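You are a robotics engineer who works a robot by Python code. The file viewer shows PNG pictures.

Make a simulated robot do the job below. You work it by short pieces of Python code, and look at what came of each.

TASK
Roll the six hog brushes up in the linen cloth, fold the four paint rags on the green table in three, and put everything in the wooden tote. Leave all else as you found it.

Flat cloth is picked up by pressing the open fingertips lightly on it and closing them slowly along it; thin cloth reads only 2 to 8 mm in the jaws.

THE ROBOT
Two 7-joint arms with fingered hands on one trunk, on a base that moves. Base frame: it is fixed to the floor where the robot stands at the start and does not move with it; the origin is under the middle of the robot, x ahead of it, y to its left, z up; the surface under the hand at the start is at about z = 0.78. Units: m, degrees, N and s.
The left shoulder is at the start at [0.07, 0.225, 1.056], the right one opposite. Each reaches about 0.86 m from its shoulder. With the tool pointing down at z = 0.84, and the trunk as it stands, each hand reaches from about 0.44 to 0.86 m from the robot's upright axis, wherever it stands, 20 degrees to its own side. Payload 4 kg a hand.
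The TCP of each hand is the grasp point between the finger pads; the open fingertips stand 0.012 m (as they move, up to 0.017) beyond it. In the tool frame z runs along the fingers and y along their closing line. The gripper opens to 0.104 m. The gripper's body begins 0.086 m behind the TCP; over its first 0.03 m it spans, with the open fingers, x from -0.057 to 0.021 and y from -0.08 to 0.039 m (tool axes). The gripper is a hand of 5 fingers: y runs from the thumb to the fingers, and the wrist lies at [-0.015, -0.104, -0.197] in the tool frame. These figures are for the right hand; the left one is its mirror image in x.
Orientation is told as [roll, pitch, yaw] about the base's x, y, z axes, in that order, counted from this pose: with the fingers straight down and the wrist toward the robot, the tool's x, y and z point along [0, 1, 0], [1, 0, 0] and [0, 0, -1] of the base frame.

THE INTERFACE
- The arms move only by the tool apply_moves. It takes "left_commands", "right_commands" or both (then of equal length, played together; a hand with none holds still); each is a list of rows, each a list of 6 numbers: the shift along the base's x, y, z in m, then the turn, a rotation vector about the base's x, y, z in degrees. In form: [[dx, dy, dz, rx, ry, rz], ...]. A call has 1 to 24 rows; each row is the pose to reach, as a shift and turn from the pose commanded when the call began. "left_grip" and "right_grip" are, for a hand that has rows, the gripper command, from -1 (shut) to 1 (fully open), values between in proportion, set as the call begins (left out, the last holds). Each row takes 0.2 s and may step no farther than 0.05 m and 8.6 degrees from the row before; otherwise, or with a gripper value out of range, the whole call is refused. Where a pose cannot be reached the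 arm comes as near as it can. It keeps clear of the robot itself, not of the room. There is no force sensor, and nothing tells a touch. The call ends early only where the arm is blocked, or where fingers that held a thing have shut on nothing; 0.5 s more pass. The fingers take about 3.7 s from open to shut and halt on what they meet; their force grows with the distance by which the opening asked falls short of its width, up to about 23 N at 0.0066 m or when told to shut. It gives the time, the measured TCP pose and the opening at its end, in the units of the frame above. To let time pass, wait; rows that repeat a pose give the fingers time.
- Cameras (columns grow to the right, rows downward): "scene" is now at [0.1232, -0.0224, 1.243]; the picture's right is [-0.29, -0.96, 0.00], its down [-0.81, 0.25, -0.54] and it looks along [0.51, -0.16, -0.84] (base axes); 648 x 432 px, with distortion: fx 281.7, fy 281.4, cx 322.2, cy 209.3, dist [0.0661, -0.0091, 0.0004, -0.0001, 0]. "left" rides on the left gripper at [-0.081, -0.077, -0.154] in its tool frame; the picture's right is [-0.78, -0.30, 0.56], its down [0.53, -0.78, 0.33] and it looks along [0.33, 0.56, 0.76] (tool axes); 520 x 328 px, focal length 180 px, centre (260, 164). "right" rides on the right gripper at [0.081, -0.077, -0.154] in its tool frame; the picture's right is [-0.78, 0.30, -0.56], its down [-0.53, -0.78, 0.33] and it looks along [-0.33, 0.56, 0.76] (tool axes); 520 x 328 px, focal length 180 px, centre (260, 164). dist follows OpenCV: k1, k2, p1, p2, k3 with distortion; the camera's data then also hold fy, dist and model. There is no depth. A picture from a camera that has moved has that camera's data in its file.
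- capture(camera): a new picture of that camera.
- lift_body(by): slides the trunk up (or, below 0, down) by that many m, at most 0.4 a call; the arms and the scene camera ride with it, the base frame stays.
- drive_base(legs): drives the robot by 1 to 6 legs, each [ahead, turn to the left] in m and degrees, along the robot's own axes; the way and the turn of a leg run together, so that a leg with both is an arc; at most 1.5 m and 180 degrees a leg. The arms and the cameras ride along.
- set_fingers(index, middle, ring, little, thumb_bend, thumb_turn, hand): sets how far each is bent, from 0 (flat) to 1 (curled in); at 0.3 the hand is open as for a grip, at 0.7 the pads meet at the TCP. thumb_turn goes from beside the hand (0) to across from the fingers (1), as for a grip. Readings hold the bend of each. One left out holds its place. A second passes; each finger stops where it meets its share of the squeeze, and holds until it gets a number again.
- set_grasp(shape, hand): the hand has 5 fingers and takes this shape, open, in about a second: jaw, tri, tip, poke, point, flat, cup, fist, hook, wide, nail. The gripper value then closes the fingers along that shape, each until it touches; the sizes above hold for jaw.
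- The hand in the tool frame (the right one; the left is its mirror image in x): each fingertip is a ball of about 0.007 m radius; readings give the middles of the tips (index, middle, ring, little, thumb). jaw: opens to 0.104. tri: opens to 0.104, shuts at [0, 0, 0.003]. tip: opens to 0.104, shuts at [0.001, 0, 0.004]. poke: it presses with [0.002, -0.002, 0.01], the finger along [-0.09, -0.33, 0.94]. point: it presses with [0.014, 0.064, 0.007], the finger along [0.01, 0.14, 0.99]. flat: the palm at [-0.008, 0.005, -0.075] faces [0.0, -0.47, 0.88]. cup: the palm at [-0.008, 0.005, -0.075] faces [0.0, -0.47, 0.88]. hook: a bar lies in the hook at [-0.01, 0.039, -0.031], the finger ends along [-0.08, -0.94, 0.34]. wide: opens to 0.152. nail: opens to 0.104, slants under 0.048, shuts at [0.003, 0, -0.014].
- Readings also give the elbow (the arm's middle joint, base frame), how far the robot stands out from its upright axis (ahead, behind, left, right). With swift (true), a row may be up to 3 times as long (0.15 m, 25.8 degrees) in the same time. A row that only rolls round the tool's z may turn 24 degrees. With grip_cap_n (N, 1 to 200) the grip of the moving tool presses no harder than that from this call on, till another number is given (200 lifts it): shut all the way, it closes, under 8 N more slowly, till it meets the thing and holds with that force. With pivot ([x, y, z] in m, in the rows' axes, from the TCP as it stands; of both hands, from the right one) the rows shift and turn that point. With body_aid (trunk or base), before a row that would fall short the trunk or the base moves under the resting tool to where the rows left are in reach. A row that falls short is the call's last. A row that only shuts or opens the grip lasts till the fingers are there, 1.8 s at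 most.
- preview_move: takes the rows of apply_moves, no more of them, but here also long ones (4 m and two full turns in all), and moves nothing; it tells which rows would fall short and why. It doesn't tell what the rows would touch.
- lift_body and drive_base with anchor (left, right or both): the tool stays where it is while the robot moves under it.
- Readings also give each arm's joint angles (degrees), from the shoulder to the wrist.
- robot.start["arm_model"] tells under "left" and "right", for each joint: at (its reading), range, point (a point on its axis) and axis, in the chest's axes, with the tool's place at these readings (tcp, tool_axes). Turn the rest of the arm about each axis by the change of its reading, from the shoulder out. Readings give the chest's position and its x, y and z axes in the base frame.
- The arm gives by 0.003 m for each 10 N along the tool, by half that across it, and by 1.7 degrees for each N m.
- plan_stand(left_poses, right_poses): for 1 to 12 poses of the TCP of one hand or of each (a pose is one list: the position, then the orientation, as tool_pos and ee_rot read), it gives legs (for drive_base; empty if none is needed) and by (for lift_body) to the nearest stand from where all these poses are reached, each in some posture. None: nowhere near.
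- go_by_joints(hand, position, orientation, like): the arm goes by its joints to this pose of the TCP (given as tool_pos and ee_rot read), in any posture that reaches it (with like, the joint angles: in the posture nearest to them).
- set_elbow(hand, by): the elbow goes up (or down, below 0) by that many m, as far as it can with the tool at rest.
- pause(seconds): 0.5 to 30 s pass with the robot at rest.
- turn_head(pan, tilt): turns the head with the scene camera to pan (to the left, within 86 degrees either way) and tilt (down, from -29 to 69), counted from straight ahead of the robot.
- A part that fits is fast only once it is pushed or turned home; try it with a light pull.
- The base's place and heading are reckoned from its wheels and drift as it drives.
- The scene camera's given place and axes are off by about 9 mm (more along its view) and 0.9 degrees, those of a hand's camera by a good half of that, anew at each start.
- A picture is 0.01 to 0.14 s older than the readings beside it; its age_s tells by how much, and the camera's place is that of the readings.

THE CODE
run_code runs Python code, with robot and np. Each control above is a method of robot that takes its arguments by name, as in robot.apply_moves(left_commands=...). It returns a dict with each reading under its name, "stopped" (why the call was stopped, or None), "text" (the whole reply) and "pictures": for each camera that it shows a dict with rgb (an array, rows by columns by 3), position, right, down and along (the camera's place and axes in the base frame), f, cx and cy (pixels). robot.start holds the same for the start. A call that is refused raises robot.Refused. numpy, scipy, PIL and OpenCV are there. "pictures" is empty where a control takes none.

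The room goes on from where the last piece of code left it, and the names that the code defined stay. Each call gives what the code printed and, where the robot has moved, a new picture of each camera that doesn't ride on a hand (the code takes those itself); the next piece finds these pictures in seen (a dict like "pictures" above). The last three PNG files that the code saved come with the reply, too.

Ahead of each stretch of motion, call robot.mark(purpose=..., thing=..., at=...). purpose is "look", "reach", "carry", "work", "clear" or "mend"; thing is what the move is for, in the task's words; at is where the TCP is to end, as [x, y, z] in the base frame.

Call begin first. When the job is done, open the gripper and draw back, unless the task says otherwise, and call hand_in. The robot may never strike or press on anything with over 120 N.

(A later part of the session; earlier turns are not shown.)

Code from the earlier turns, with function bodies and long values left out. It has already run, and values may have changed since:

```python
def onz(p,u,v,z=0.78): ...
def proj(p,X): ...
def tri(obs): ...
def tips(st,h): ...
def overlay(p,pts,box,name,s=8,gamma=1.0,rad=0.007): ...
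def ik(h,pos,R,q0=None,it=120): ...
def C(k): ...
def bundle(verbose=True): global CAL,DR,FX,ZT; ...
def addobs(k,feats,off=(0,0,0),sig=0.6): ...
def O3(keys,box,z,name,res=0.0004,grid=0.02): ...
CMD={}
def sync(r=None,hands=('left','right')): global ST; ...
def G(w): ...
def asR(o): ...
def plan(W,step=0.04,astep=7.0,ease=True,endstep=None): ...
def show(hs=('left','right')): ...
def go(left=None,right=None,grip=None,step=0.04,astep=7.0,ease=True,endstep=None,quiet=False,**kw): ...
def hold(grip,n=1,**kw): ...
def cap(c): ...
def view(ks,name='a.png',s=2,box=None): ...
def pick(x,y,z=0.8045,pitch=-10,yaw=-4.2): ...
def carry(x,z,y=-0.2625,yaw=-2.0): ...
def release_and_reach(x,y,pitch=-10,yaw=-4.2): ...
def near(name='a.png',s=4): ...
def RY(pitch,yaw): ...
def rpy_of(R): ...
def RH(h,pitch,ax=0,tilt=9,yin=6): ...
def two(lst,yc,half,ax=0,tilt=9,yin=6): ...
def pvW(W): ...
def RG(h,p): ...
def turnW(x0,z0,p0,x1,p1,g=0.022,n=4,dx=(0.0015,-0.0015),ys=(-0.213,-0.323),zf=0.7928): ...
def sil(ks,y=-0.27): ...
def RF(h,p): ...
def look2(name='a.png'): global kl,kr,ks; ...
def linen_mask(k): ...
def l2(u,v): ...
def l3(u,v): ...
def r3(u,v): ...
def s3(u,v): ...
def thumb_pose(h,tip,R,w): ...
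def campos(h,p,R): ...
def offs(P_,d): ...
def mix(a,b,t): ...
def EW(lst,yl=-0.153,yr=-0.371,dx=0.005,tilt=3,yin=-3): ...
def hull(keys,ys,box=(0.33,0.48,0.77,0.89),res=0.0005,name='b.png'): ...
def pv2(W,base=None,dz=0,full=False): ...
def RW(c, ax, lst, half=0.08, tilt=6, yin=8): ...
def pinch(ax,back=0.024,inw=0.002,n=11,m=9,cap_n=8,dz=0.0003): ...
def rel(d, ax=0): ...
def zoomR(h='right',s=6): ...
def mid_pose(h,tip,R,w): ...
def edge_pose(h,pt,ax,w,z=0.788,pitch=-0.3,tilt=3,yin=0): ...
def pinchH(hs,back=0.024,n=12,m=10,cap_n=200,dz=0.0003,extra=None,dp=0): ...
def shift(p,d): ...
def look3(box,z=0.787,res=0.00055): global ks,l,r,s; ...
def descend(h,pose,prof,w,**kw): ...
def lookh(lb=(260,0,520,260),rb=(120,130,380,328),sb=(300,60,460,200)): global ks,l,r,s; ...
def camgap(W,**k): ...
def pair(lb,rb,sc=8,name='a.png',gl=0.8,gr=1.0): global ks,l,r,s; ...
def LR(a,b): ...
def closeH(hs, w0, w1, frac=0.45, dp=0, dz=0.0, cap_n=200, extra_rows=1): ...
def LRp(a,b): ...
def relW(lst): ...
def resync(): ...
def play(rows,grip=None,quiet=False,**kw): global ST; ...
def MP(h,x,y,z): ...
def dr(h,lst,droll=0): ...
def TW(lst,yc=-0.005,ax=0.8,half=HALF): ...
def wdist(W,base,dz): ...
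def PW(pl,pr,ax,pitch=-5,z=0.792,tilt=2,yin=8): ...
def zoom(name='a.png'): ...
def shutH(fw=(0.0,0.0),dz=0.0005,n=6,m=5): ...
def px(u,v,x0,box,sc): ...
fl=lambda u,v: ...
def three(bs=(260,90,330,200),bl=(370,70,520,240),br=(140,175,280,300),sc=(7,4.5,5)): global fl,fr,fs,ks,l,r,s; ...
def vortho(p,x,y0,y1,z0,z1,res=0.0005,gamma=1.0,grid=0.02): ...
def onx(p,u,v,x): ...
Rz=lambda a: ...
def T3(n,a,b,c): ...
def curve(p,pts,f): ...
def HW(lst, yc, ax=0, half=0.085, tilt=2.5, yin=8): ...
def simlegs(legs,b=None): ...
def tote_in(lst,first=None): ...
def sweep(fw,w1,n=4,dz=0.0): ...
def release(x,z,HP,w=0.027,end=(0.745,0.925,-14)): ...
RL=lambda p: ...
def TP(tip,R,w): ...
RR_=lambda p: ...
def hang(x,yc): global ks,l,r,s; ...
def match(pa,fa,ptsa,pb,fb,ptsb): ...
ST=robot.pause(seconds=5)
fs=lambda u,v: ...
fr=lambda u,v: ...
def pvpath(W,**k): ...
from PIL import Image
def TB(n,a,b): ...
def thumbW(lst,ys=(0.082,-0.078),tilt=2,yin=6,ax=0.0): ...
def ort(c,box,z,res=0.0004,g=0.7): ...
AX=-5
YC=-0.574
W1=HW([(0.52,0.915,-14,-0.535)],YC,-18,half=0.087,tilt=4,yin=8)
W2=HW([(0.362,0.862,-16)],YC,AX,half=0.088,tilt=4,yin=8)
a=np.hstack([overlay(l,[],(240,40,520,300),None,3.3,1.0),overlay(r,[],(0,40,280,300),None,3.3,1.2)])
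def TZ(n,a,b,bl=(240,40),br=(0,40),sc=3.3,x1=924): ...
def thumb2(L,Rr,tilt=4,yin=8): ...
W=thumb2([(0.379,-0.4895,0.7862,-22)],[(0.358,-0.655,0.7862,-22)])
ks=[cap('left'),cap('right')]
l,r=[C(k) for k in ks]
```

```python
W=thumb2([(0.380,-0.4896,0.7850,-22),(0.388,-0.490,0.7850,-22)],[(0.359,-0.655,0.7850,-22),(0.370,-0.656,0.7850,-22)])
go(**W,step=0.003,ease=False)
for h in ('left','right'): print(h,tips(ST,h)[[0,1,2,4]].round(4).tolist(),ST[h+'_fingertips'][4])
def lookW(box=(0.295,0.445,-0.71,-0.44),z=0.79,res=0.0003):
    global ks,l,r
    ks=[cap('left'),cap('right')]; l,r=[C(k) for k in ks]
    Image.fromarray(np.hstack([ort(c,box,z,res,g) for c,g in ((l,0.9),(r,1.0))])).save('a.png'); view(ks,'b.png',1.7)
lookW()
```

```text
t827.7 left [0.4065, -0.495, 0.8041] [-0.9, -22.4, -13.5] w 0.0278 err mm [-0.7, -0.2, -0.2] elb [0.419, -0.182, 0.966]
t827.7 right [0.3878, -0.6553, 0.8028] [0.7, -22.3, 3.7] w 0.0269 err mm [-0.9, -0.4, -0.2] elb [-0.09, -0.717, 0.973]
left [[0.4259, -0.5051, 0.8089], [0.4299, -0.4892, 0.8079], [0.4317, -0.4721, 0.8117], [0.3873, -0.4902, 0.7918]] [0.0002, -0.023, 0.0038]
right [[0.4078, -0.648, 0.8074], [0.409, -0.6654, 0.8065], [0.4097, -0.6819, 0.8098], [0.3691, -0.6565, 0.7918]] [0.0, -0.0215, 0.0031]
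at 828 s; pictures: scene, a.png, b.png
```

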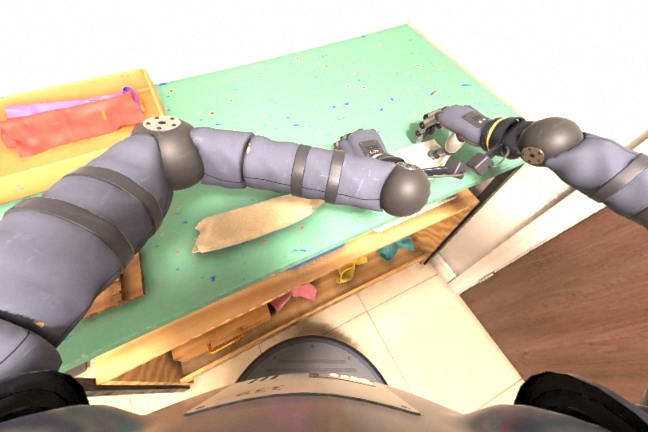

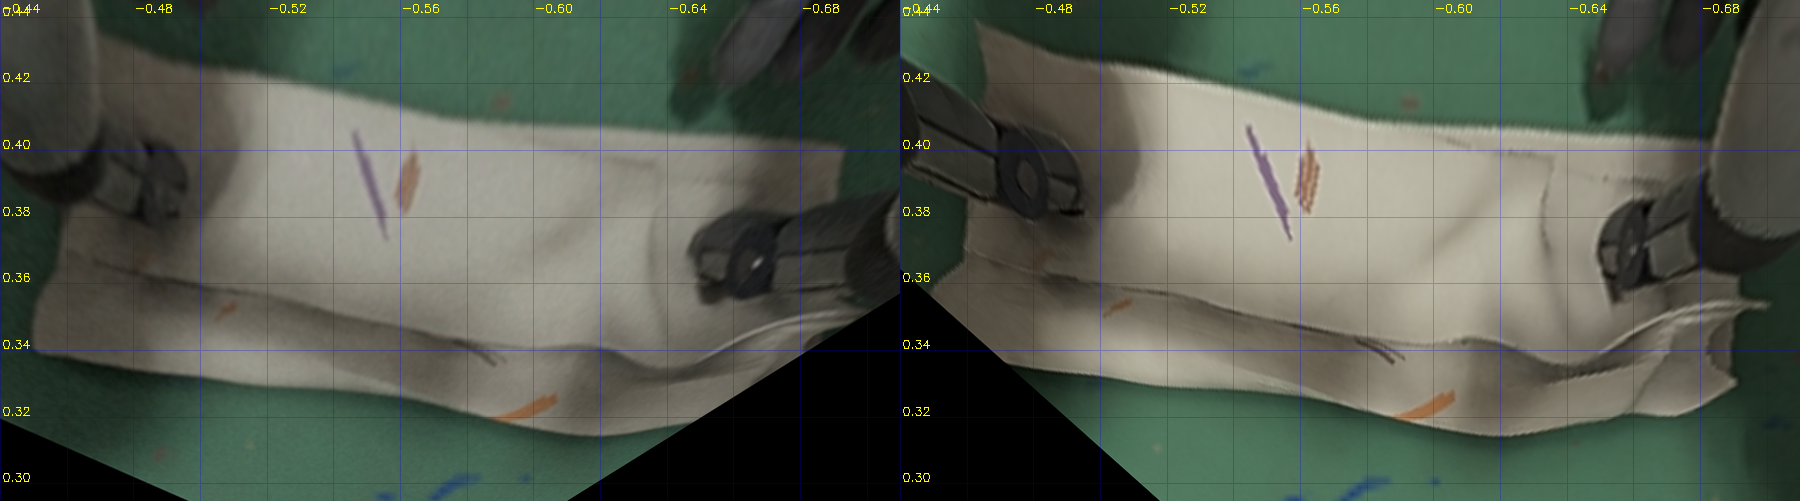

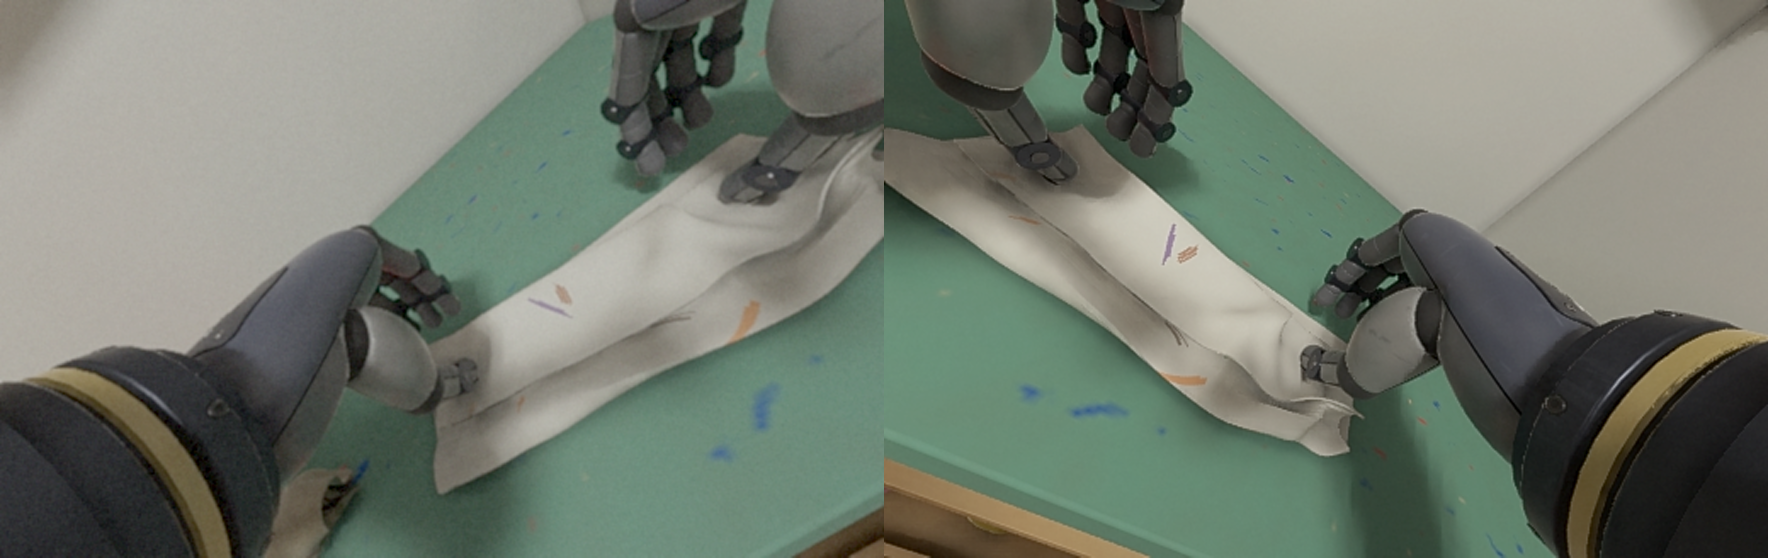

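```python
W=thumb2([(0.391,-0.4902,0.7852,-22)],[(0.384,-0.657,0.7856,-22)])
go(**W,step=0.003,ease=False)
for h in ('left','right'): print(h,tips(ST,h)[[0,1,2,4]].round(4).tolist(),ST[h+'_fingertips'][4])
lookW()
```

```text
t829.2 left [0.41, -0.495, 0.8047] [-0.9, -22.4, -13.5] w 0.0278 err mm [-0.2, 0.0, 0.2] elb [0.421, -0.18, 0.967]
t829.2 right [0.4026, -0.6563, 0.8038] [0.7, -22.3, 3.7] w 0.0269 err mm [-0.1, -0.4, 0.2] elb [-0.076, -0.717, 0.967]
left [[0.4294, -0.5051, 0.8095], [0.4334, -0.4892, 0.8085], [0.4352, -0.4721, 0.8123], [0.3908, -0.4902, 0.7924]] [0.0002, -0.023, 0.0038]
right [[0.4226, -0.649, 0.8084], [0.4238, -0.6664, 0.8075], [0.4245, -0.6829, 0.8108], [0.3839, -0.6575, 0.7928]] [0.0, -0.0215, 0.0031]
at 829 s; pictures: scene, a.png, b.png
```

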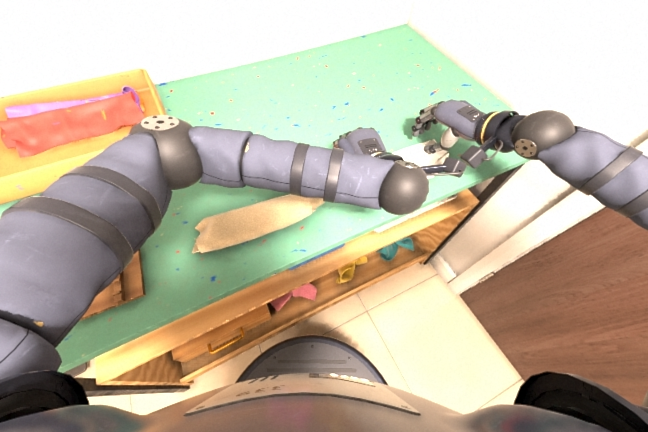

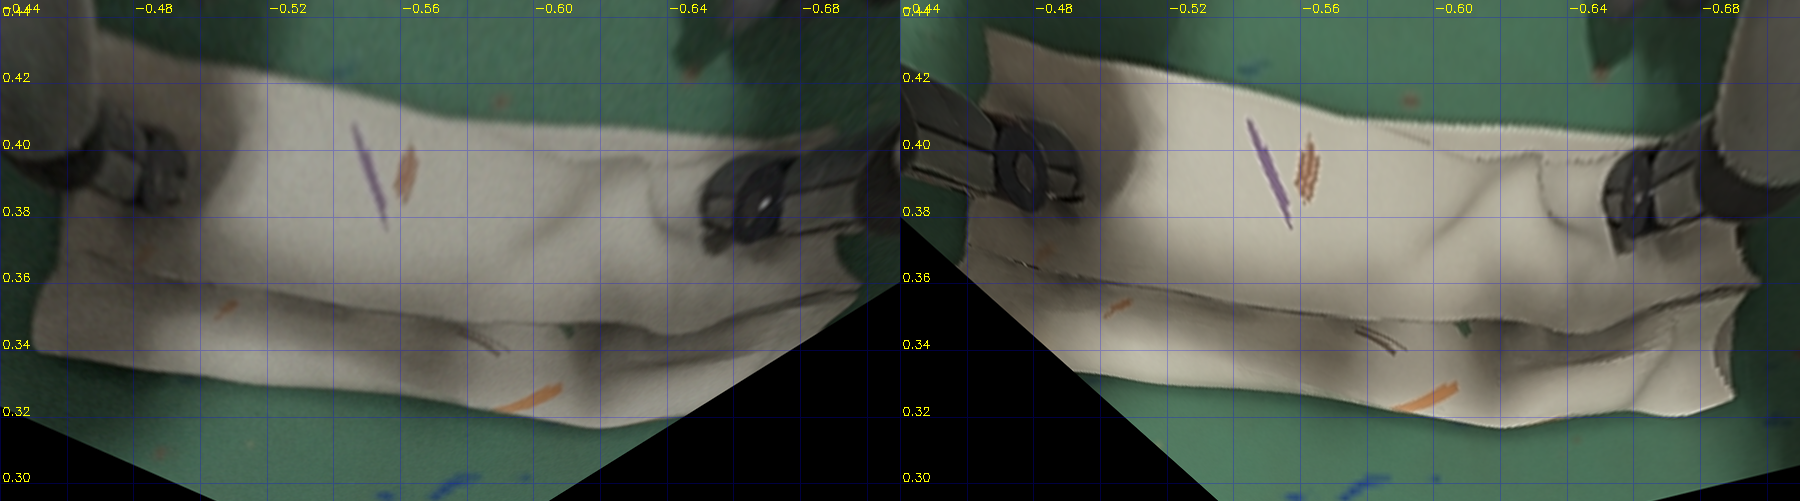

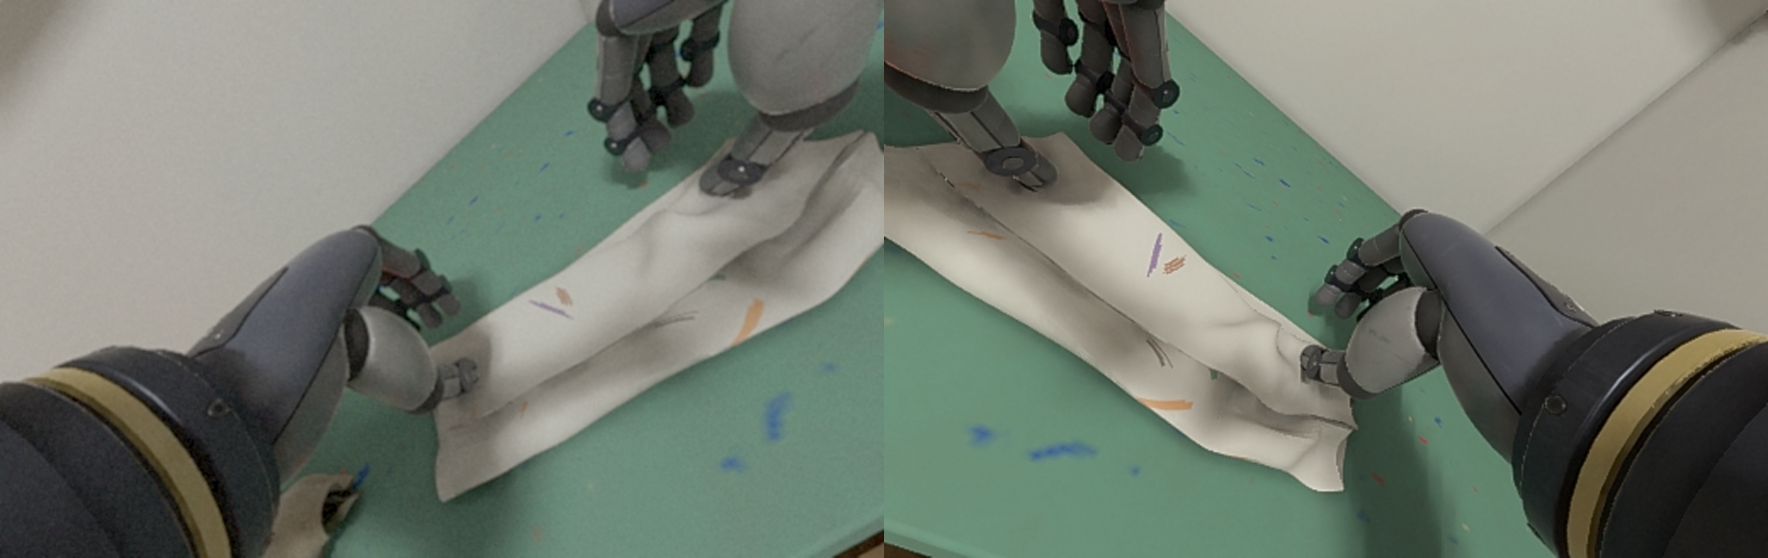

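```python
robot.mark(purpose='reach',thing='white paint rag (near fold)',at=[0.329,-0.566,0.792])
AX=-4.2
PP=PW((0.3355,-0.483),(0.3232,-0.649),AX,pitch=-5,z=0.814,tilt=2.5,yin=8)
W={}
for h in ('left','right'):
    p,R=CMD[h]; q,Rq=PP[h]
    W[h]=[(p+[-0.002,0,0.016],R),(np.r_[(p[:2]*0.5+q[:2]*0.5),0.828],RH(h,-13,AX,3.2,8)),(q,Rq)]
print(camgap(W),pvpath(W))
go(**W,step=0.02,grip={'left':G(0.029),'right':G(0.029)})
for h in ('left','right'): print(h,tips(ST,h)[[0,1,2,4]].round(4).tolist(),ST[h+'_fingertips'][4])
lookW((0.29,0.44,-0.71,-0.44))
```

```text
[[0.044 0.043 0.042 0.041 0.041]
 [0.161 0.163 0.164 0.166 0.166]] every row is in reach
t831.1 left [0.3351, -0.483, 0.8142] [-2.0, -5.5, -12.2] w 0.0282 err mm [-0.4, 0.0, 0.2] elb [0.418, -0.196, 0.995]
t831.1 right [0.3228, -0.6492, 0.814] [1.7, -5.6, 3.7] w 0.0286 err mm [-0.4, -0.2, 0.0] elb [-0.106, -0.721, 1.002]
left [[0.3551, -0.4928, 0.8128], [0.3591, -0.4771, 0.8112], [0.3624, -0.4604, 0.8157], [0.3131, -0.4782, 0.8082]] [0.0002, -0.023, 0.0038]
right [[0.3452, -0.6414, 0.8122], [0.3442, -0.6592, 0.8115], [0.3466, -0.6751, 0.8149], [0.3017, -0.6505, 0.8088]] [0.0, -0.0215, 0.0031]
at 831 s; pictures: scene, a.png, b.png
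```

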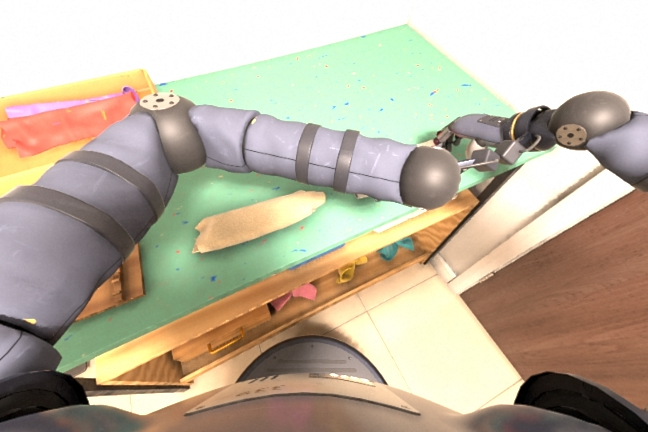

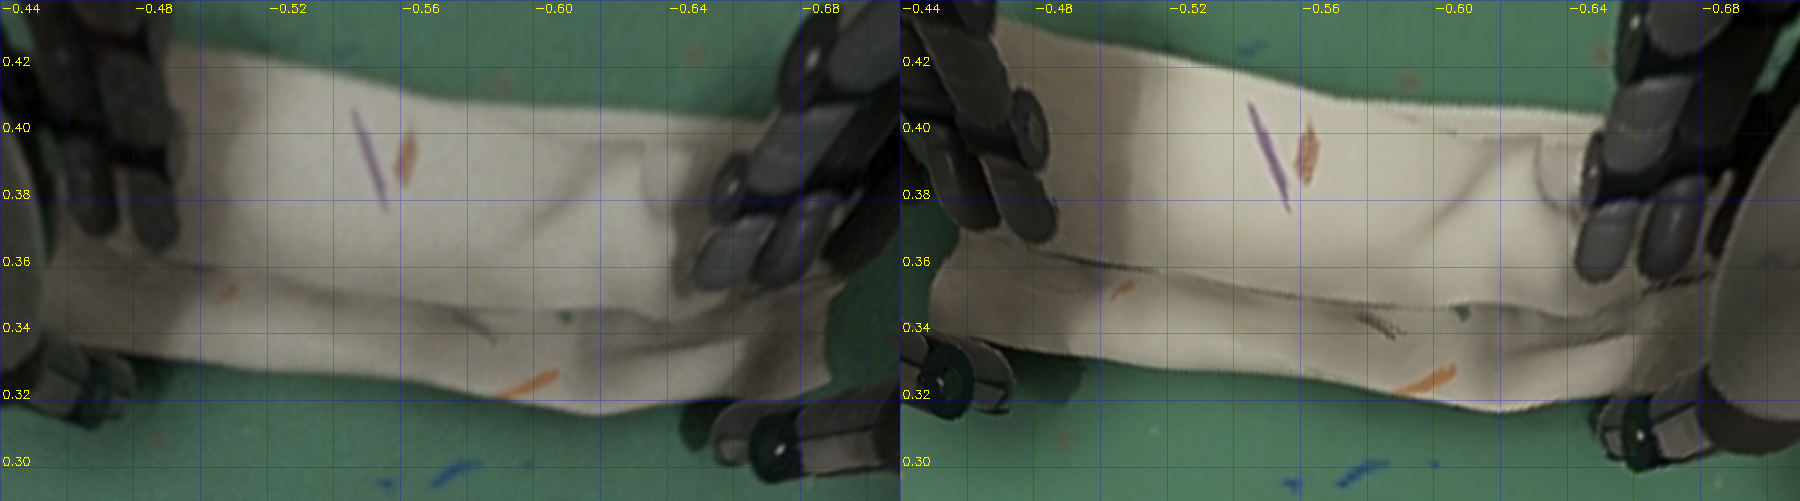

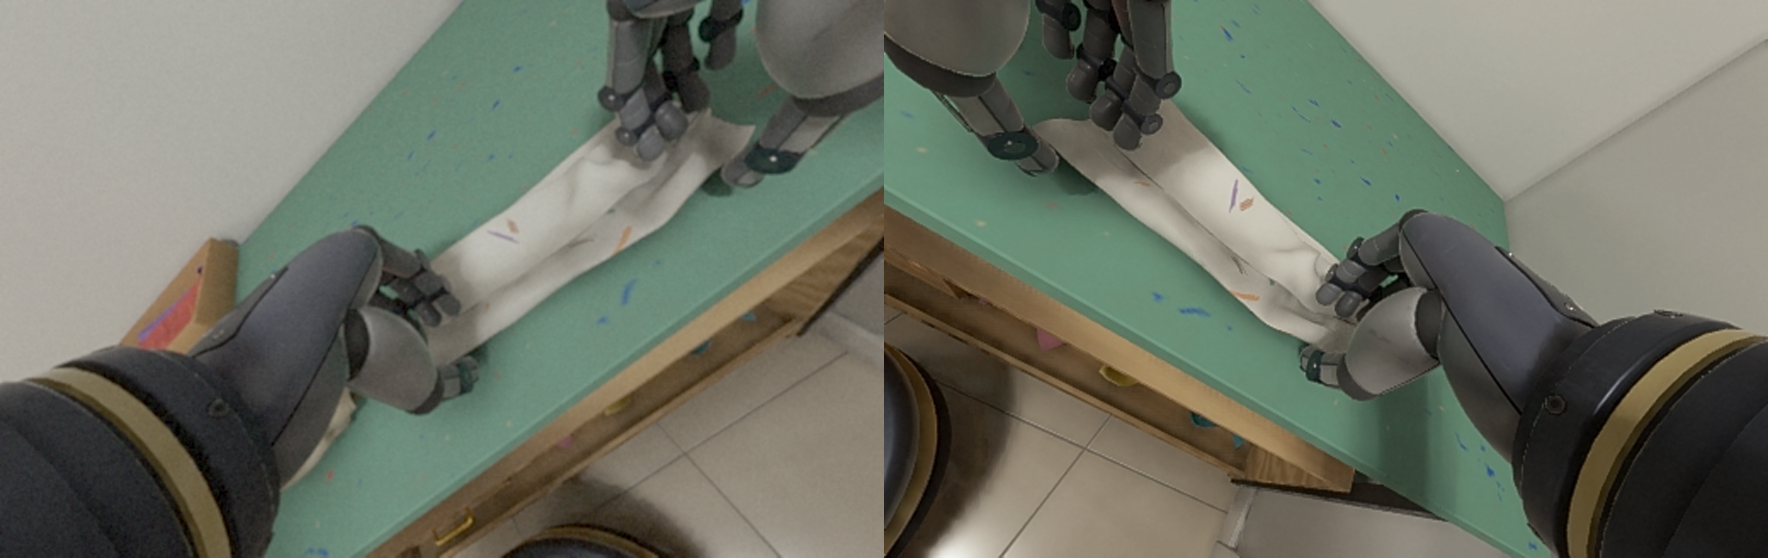

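```python
W={'left':[(np.array([0.3352,-0.483,0.7928]),CMD['left'][1])],'right':[(np.array([0.3212,-0.649,0.7924]),CMD['right'][1])]}
go(**W,step=0.008,endstep=0.002)
for h in ('left','right'): print(h,tips(ST,h)[[0,1,2,4]].round(4).tolist(),ST[h+'_fingertips'][4])
robot.mark(purpose='reach',thing='white paint rag (near fold)',at=[0.34,-0.566,0.792])
sweep(0.012,0.015,3)
lookW((0.29,0.44,-0.71,-0.44)); zoom('c.png')
```

```text
t832.6 left [0.3345, -0.4836, 0.7946] [-2.0, -5.4, -12.2] w 0.0288 err mm [-0.7, -0.6, 1.8] elb [0.416, -0.195, 0.984]
t832.6 right [0.3212, -0.6495, 0.7944] [1.7, -5.5, 3.7] w 0.0291 err mm [0.0, -0.5, 2.0] elb [-0.107, -0.72, 0.997]
left [[0.3545, -0.4934, 0.7931], [0.3585, -0.4777, 0.7916], [0.3618, -0.461, 0.7961], [0.3125, -0.4788, 0.7886]] [0.0002, -0.023, 0.0038]
right [[0.3436, -0.6417, 0.7926], [0.3448, -0.659, 0.7927], [0.3445, -0.675, 0.7947], [0.3001, -0.6508, 0.7893]] [0.0, -0.0215, 0.0031]
t833.8 left [0.3468, -0.4839, 0.793] [-1.9, -5.4, -12.3] w 0.0179 err mm [-0.4, -0.0, 0.2] elb [0.42, -0.19, 0.985]
t833.8 right [0.3327, -0.6499, 0.7929] [1.8, -5.4, 3.7] w 0.0147 err mm [-0.5, -0.0, 0.5] elb [-0.096, -0.721, 0.991]
left [[-0.0064, 0.0113, 0.0025], [0.0112, 0.0121, 0.0034], [-0.0006, -0.0086, -0.0002]]
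right [[0.0063, 0.0123, 0.0041], [-0.0113, 0.0124, 0.0035], [0.0002, -0.0118, 0.0018]]
at 834 s; pictures: scene, a.png, b.png, c.png
```

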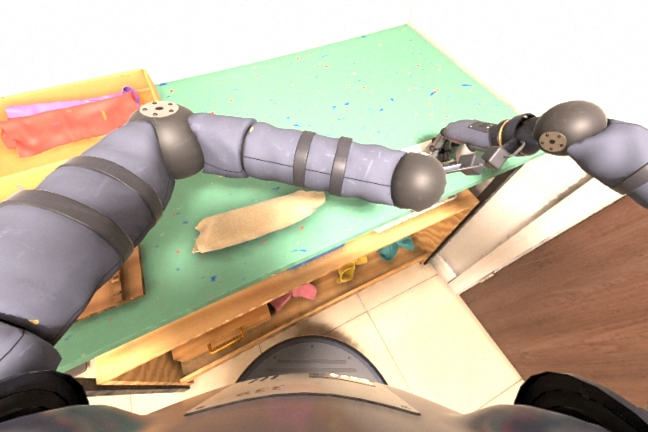

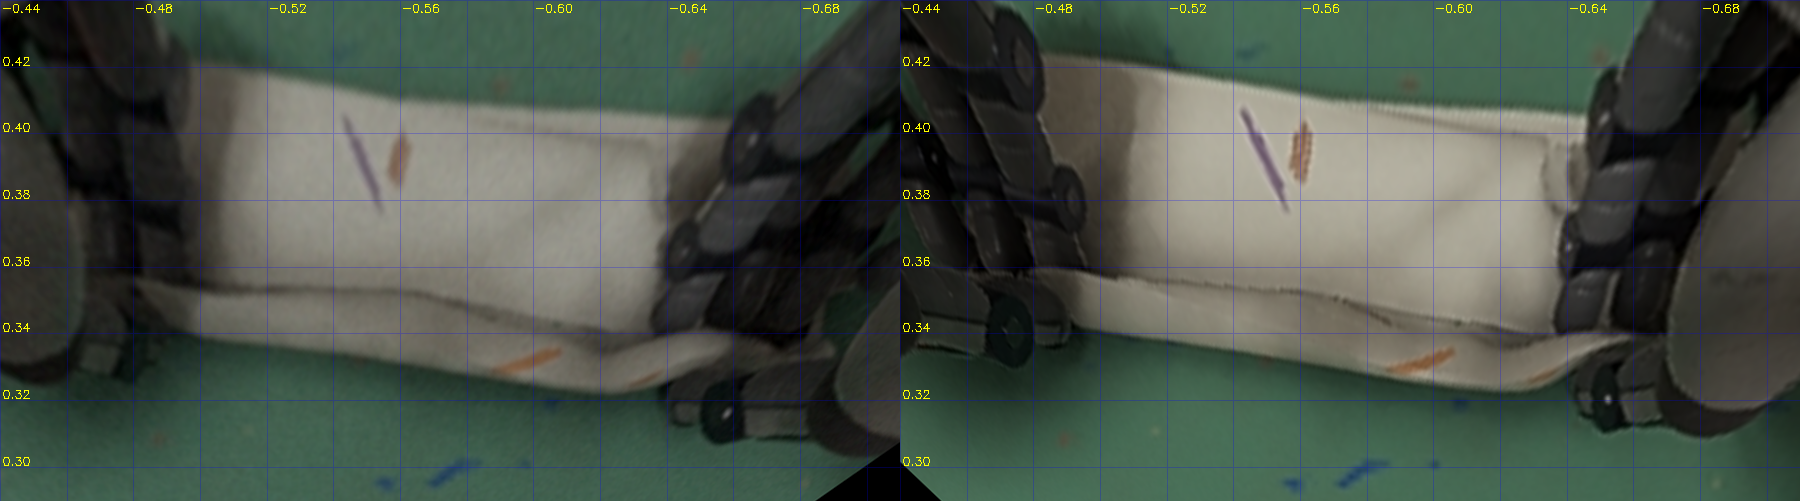

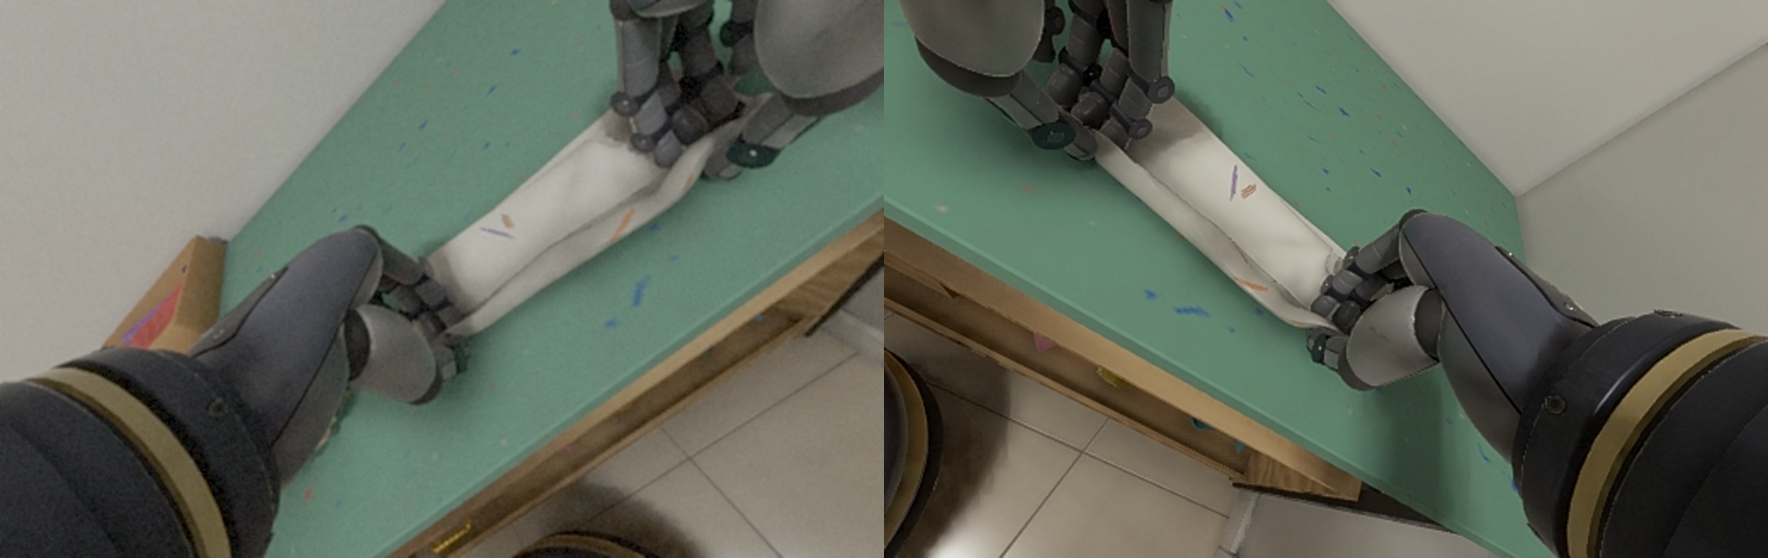

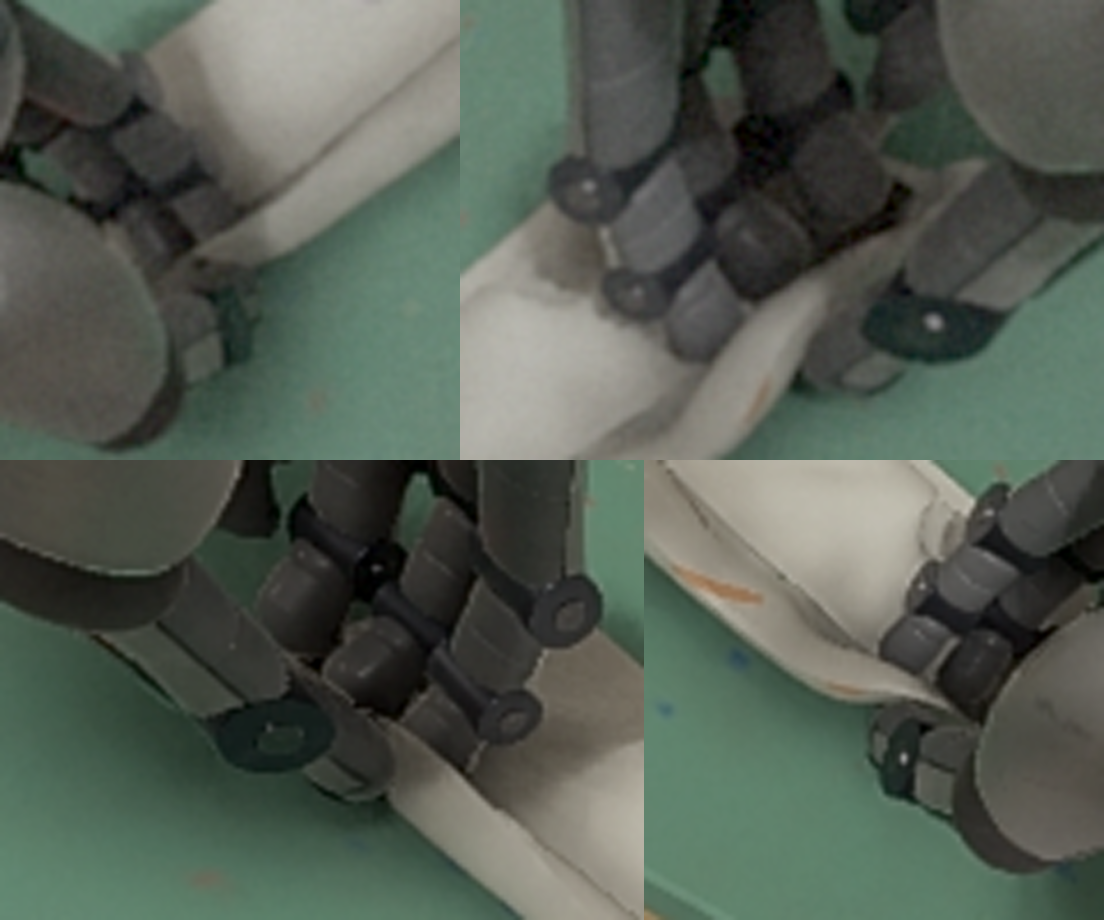

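```python
shutH((0.002,0.004),dz=0.0005,n=5,m=4)
for h in ('left','right'): print(h,np.array(ST[h+'_fingertips'])[[0,1,4]].tolist())
robot.mark(purpose='carry',thing='white paint rag',at=[0.365,-0.567,0.85])
W={}
for h,sg in (('left',-1),('right',1)):
    p,R=CMD[h]; v=np.array([-np.sin(np.radians(AX)),np.cos(np.radians(AX)),0]); u=np.array([v[1],-v[0],0])
    W[h]=[(p+0.001*sg*v+0.002*u+[0,0,0.012],R),(p+0.002*sg*v+0.012*u+[0,0,0.035],RH(h,-8,AX,3.2,8)),(p+0.002*sg*v+0.026*u+[0,0,0.06],RH(h,-12,AX,3.6,8))]
print(camgap(W),pvpath(W))
go(**W,step=0.012)
lookW((0.29,0.44,-0.71,-0.44)); zoom('c.png')
```

```text
t836.4 left [0.3489, -0.484, 0.7938] [-2.0, -5.5, -12.2] w 0.003 err mm [-0.2, 0.3, 0.5] elb [0.421, -0.189, 0.985]
t836.4 right [0.3371, -0.6496, 0.7941] [1.8, -5.4, 3.7] w 0.0026 err mm [-0.1, 0.0, 1.2] elb [-0.091, -0.721, 0.989]
left [[-0.0077, 0.0083, 0.0031], [0.0115, 0.0062, 0.0027], [-0.0009, -0.0074, 0.0022]]
right [[0.0066, 0.0094, 0.0037], [-0.0122, 0.006, 0.0022], [-0.0003, -0.0019, 0.0005]]
[[0.039 0.041 0.042]
 [0.163 0.161 0.162]] every row is in reach
t838.3 left [0.3746, -0.4885, 0.8532] [-1.8, -12.3, -12.2] w 0.003 err mm [-0.3, -0.3, -0.1] elb [0.428, -0.191, 1.024]
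t838.3 right [0.363, -0.6502, 0.8534] [1.9, -12.6, 4.0] w 0.0 err mm [-0.2, -0.7, 0.5] elb [-0.087, -0.723, 0.995]
at 838 s; pictures: scene, a.png, b.png, c.png
```

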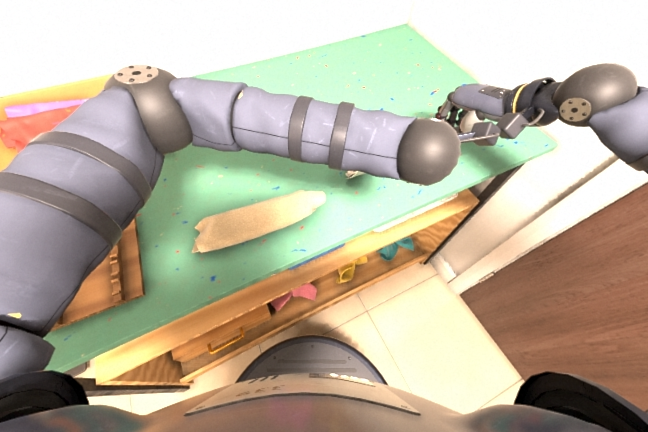

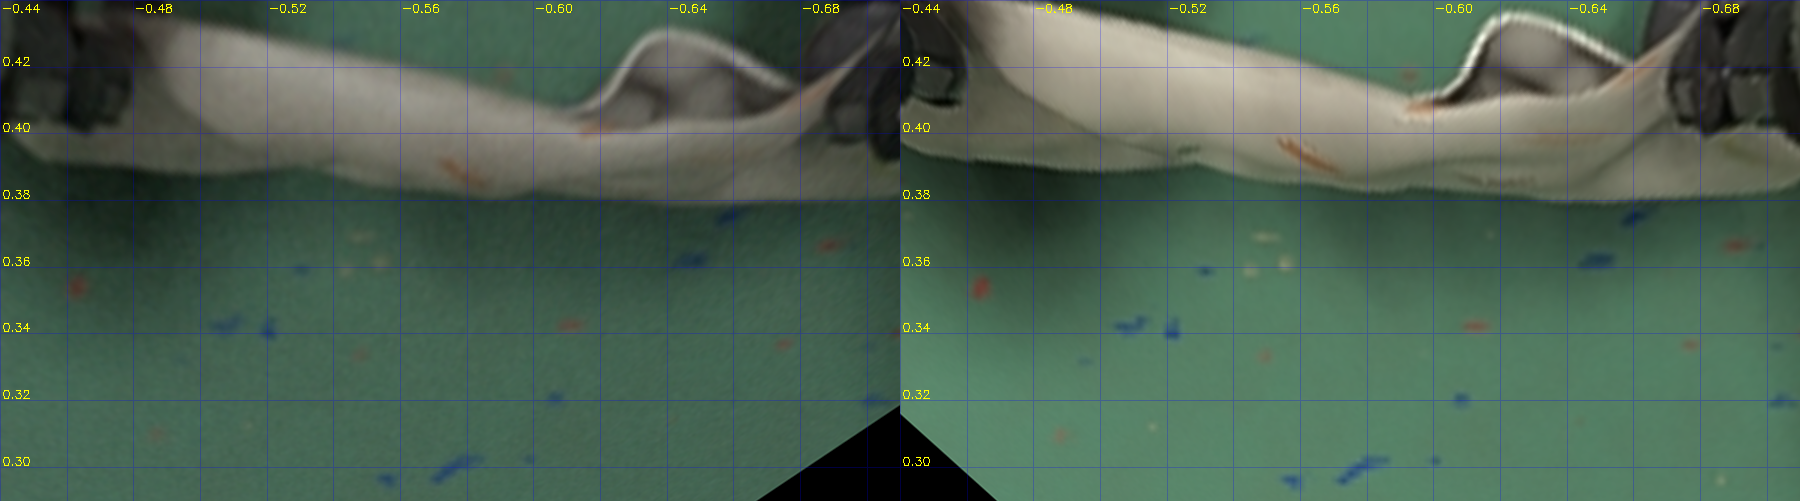

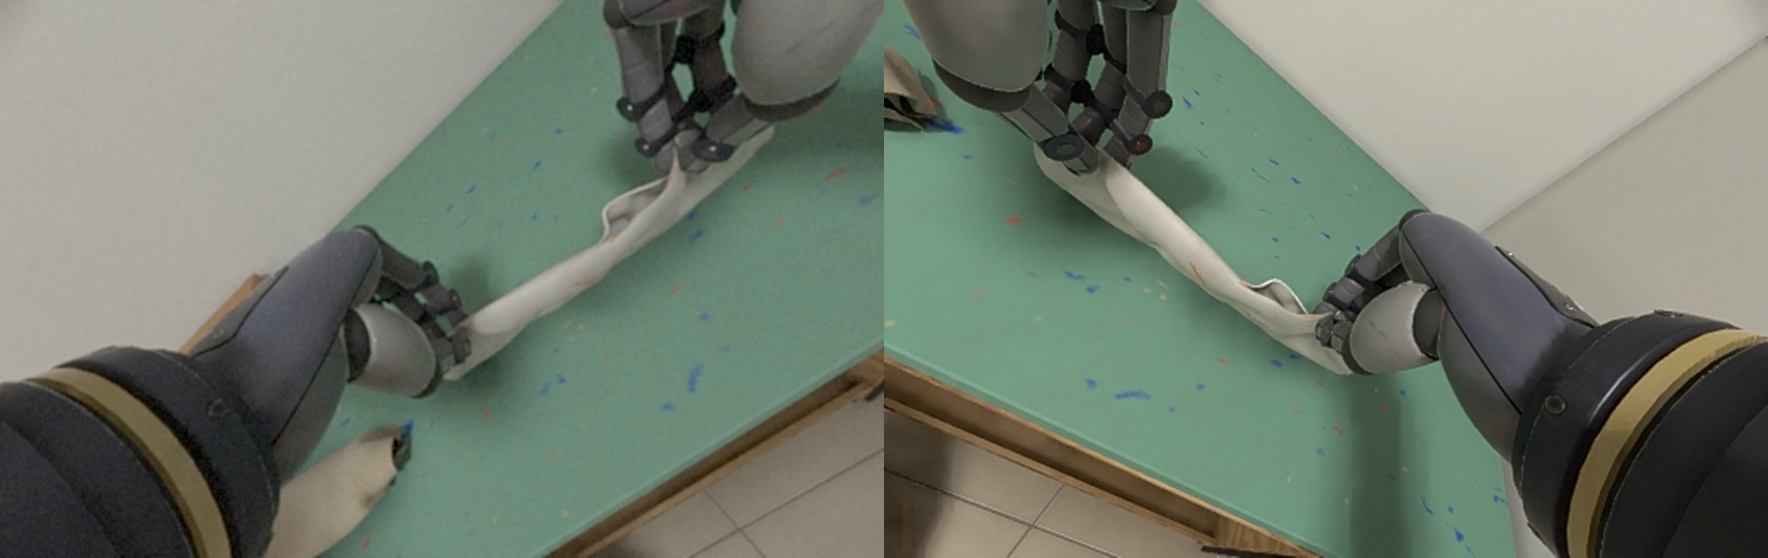

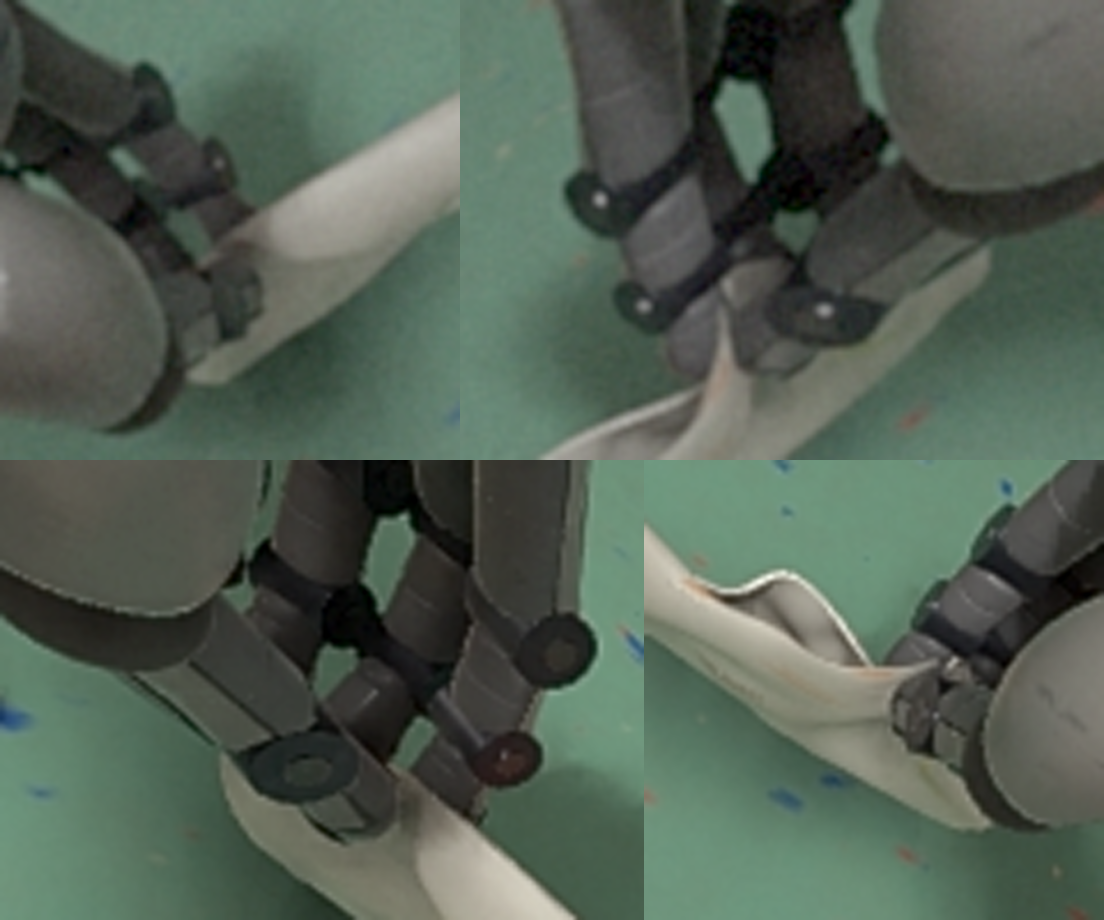

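```python
a=np.hstack([overlay(l,[],(335,65,435,155),None,9,0.8),overlay(r,[],(190,135,290,225),None,9,0.9)])
Image.fromarray(a).save('a.png')
_=[TB('apex',(605,207),(1275,280)),TB('edge near finger',(664,177),(1306,312)),TB('or on fold',(612,235),(1256,285))]
print(CMD['right'][0])
```

```text
apex [ 0.379 -0.609  0.848] [array([0.3, 0.4]), array([ 0.3, -0.3])]
edge near finger [ 0.363 -0.633  0.856] [array([-0.1, -0.2]), array([-0.2,  0.2])]
or on fold [ 0.366 -0.599  0.844] [array([-1., -2.]), array([-1.6,  1.3])]
[ 0.36323551 -0.64952146  0.8529    ]
at 838 s; pictures: a.png
```

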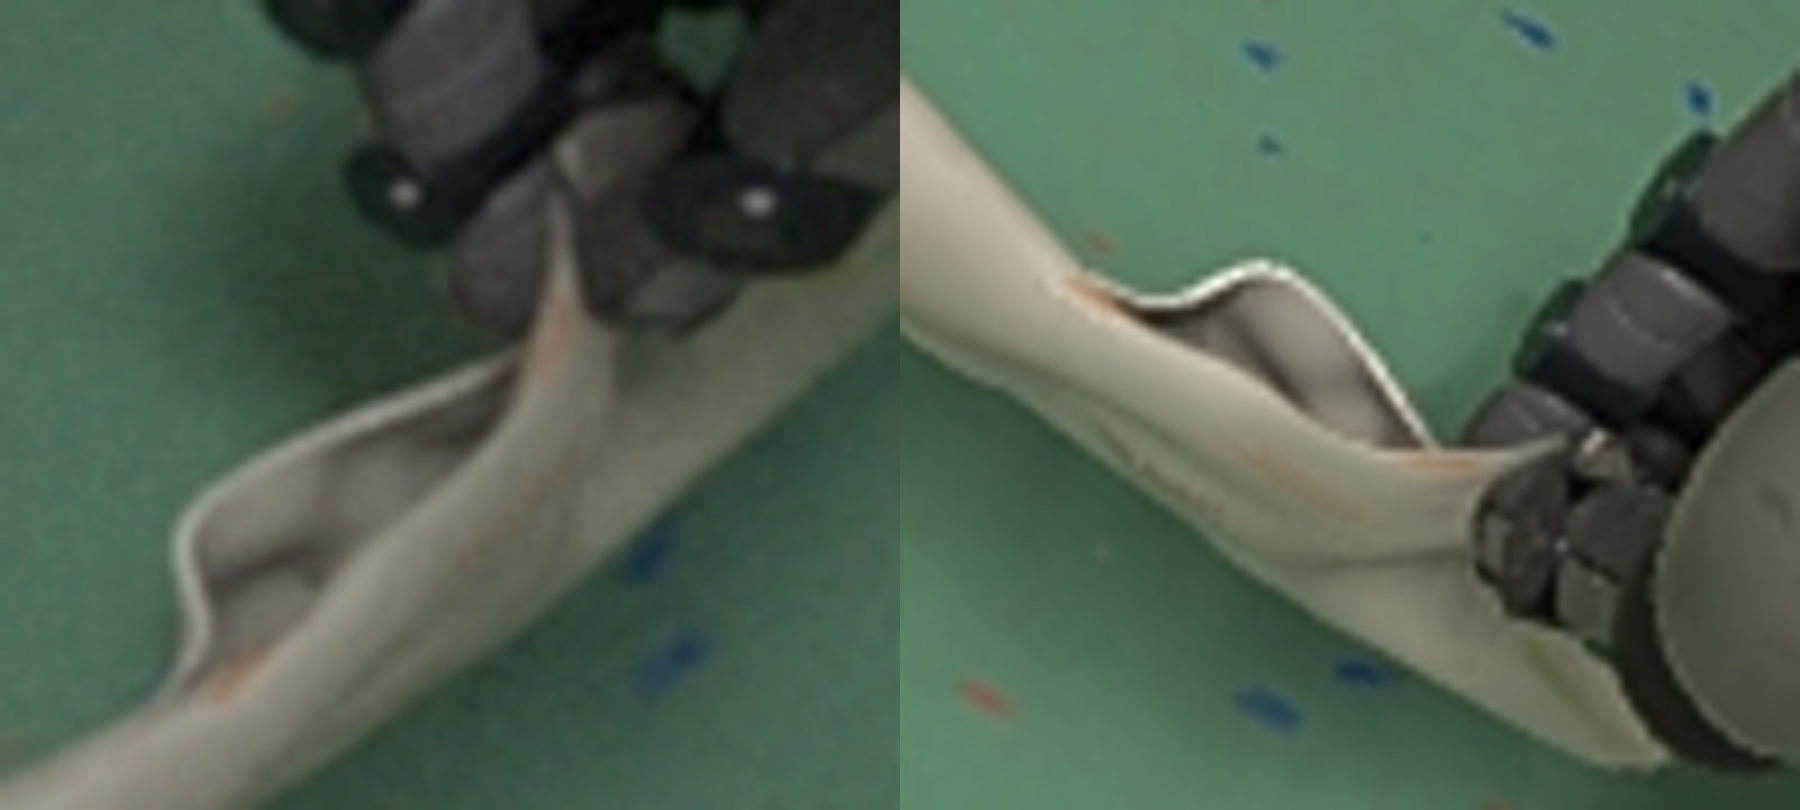

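```python
Lc=np.array([(200,640),(192,600),(182,540),(188,510),(205,492),(260,460),(330,430),(420,397),(510,357)],float)/9+[335,65]
Rc=(np.array([(1130,298),(1170,303),(1190,293),(1210,280),(1240,269),(1265,265),(1290,274),(1310,290),(1340,322),(1370,360),(1400,400),(1430,440)],float)-[900,0])/9+[190,135]
def dense(Cv,n=300):
    d=np.r_[0,np.cumsum(np.linalg.norm(np.diff(Cv,axis=0),axis=1))]; t=np.linspace(0,d[-1],n); return np.c_[np.interp(t,d,Cv[:,0]),np.interp(t,d,Cv[:,1])]
Rd=dense(Rc)
for u,v in Lc:
    zs=np.arange(0.80,0.87,0.001); X=np.array([np.ravel(onz(l,u,v,z)) for z in zs]); uv=proj(r,X)
    d=np.min(np.linalg.norm(uv[:,None]-Rd[None],axis=2),1); i=[k for k in range(1,len(d)-1) if d[k]<=d[k-1] and d[k]<=d[k+1] and d[k]<1.5]
    print((round(u,1),round(v,1)),[(X[k].round(3).tolist(),round(d[k],1)) for k in i])
```

```text
(np.float64(357.2), np.float64(136.1)) [([0.371, -0.6, 0.84], np.float64(0.1))]
(np.float64(356.3), np.float64(131.7)) [([0.377, -0.604, 0.839], np.float64(0.1))]
(np.float64(355.2), np.float64(125.0)) [([0.38, -0.607, 0.844], np.float64(0.1))]
(np.float64(355.9), np.float64(121.7)) [([0.383, -0.611, 0.844], np.float64(0.1))]
(np.float64(357.8), np.float64(119.7)) [([0.403, -0.625, 0.821], np.float64(0.4)), ([0.399, -0.623, 0.826], np.float64(0.4)), ([0.397, -0.622, 0.828], np.float64(0.4)), ([0.381, -0.612, 0.847], np.float64(0.0))]
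(np.float64(363.9), np.float64(116.1)) [([0.401, -0.632, 0.822], np.float64(0.1)), ([0.399, -0.63, 0.824], np.float64(0.0)), ([0.397, -0.629, 0.826], np.float64(0.0)), ([0.396, -0.628, 0.828], np.float64(0.1)), ([0.365, -0.609, 0.864], np.float64(0.0))]
(np.float64(371.7), np.float64(112.8)) [([0.397, -0.639, 0.822], np.float64(0.0)), ([0.395, -0.638, 0.824], np.float64(0.1))]
(np.float64(381.7), np.float64(109.1)) [([0.389, -0.645, 0.826], np.float64(0.7))]
(np.float64(391.7), np.float64(104.7)) []
at 838 s; pictures: none, as the robot has not moved
```

```python
pl,pr=CMD['left'][0],CMD['right'][0]; mid=(pl+pr)/2; dv=pl-pr; AX=float(np.degrees(np.arctan2(-dv[0],dv[1]))); YC=float(mid[1]); HP=dict(half=float(np.linalg.norm(dv[:2])/2),tilt=4,yin=8); print(mid,AX,HP)
W=HW([(mid[0]+0.012,0.88,-14),(mid[0]+0.02,0.905,-16)],YC,AX,**HP)
print(camgap(W),pvpath(W))
go(**W,step=0.012)
lookW((0.33,0.48,-0.71,-0.44),0.80); zoom('c.png')
```

```text
[ 0.36907081 -0.56886135  0.8531    ] -4.137815086515207 {'half': 0.08087090432878795, 'tilt': 4, 'yin': 8}
[[0.044 0.045 0.045]
 [0.162 0.162 0.162]] every row is in reach
t840.3 left [0.3949, -0.489, 0.9055] [-1.9, -16.2, -12.2] w 0.003 err mm [-0.0, -0.8, 0.5] elb [0.434, -0.186, 1.069]
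t840.3 right [0.3828, -0.6496, 0.9051] [1.8, -16.2, 3.9] w 0.0 err mm [-0.4, -0.1, 0.1] elb [-0.071, -0.725, 1.001]
at 840 s; pictures: scene, a.png, b.png, c.png
```

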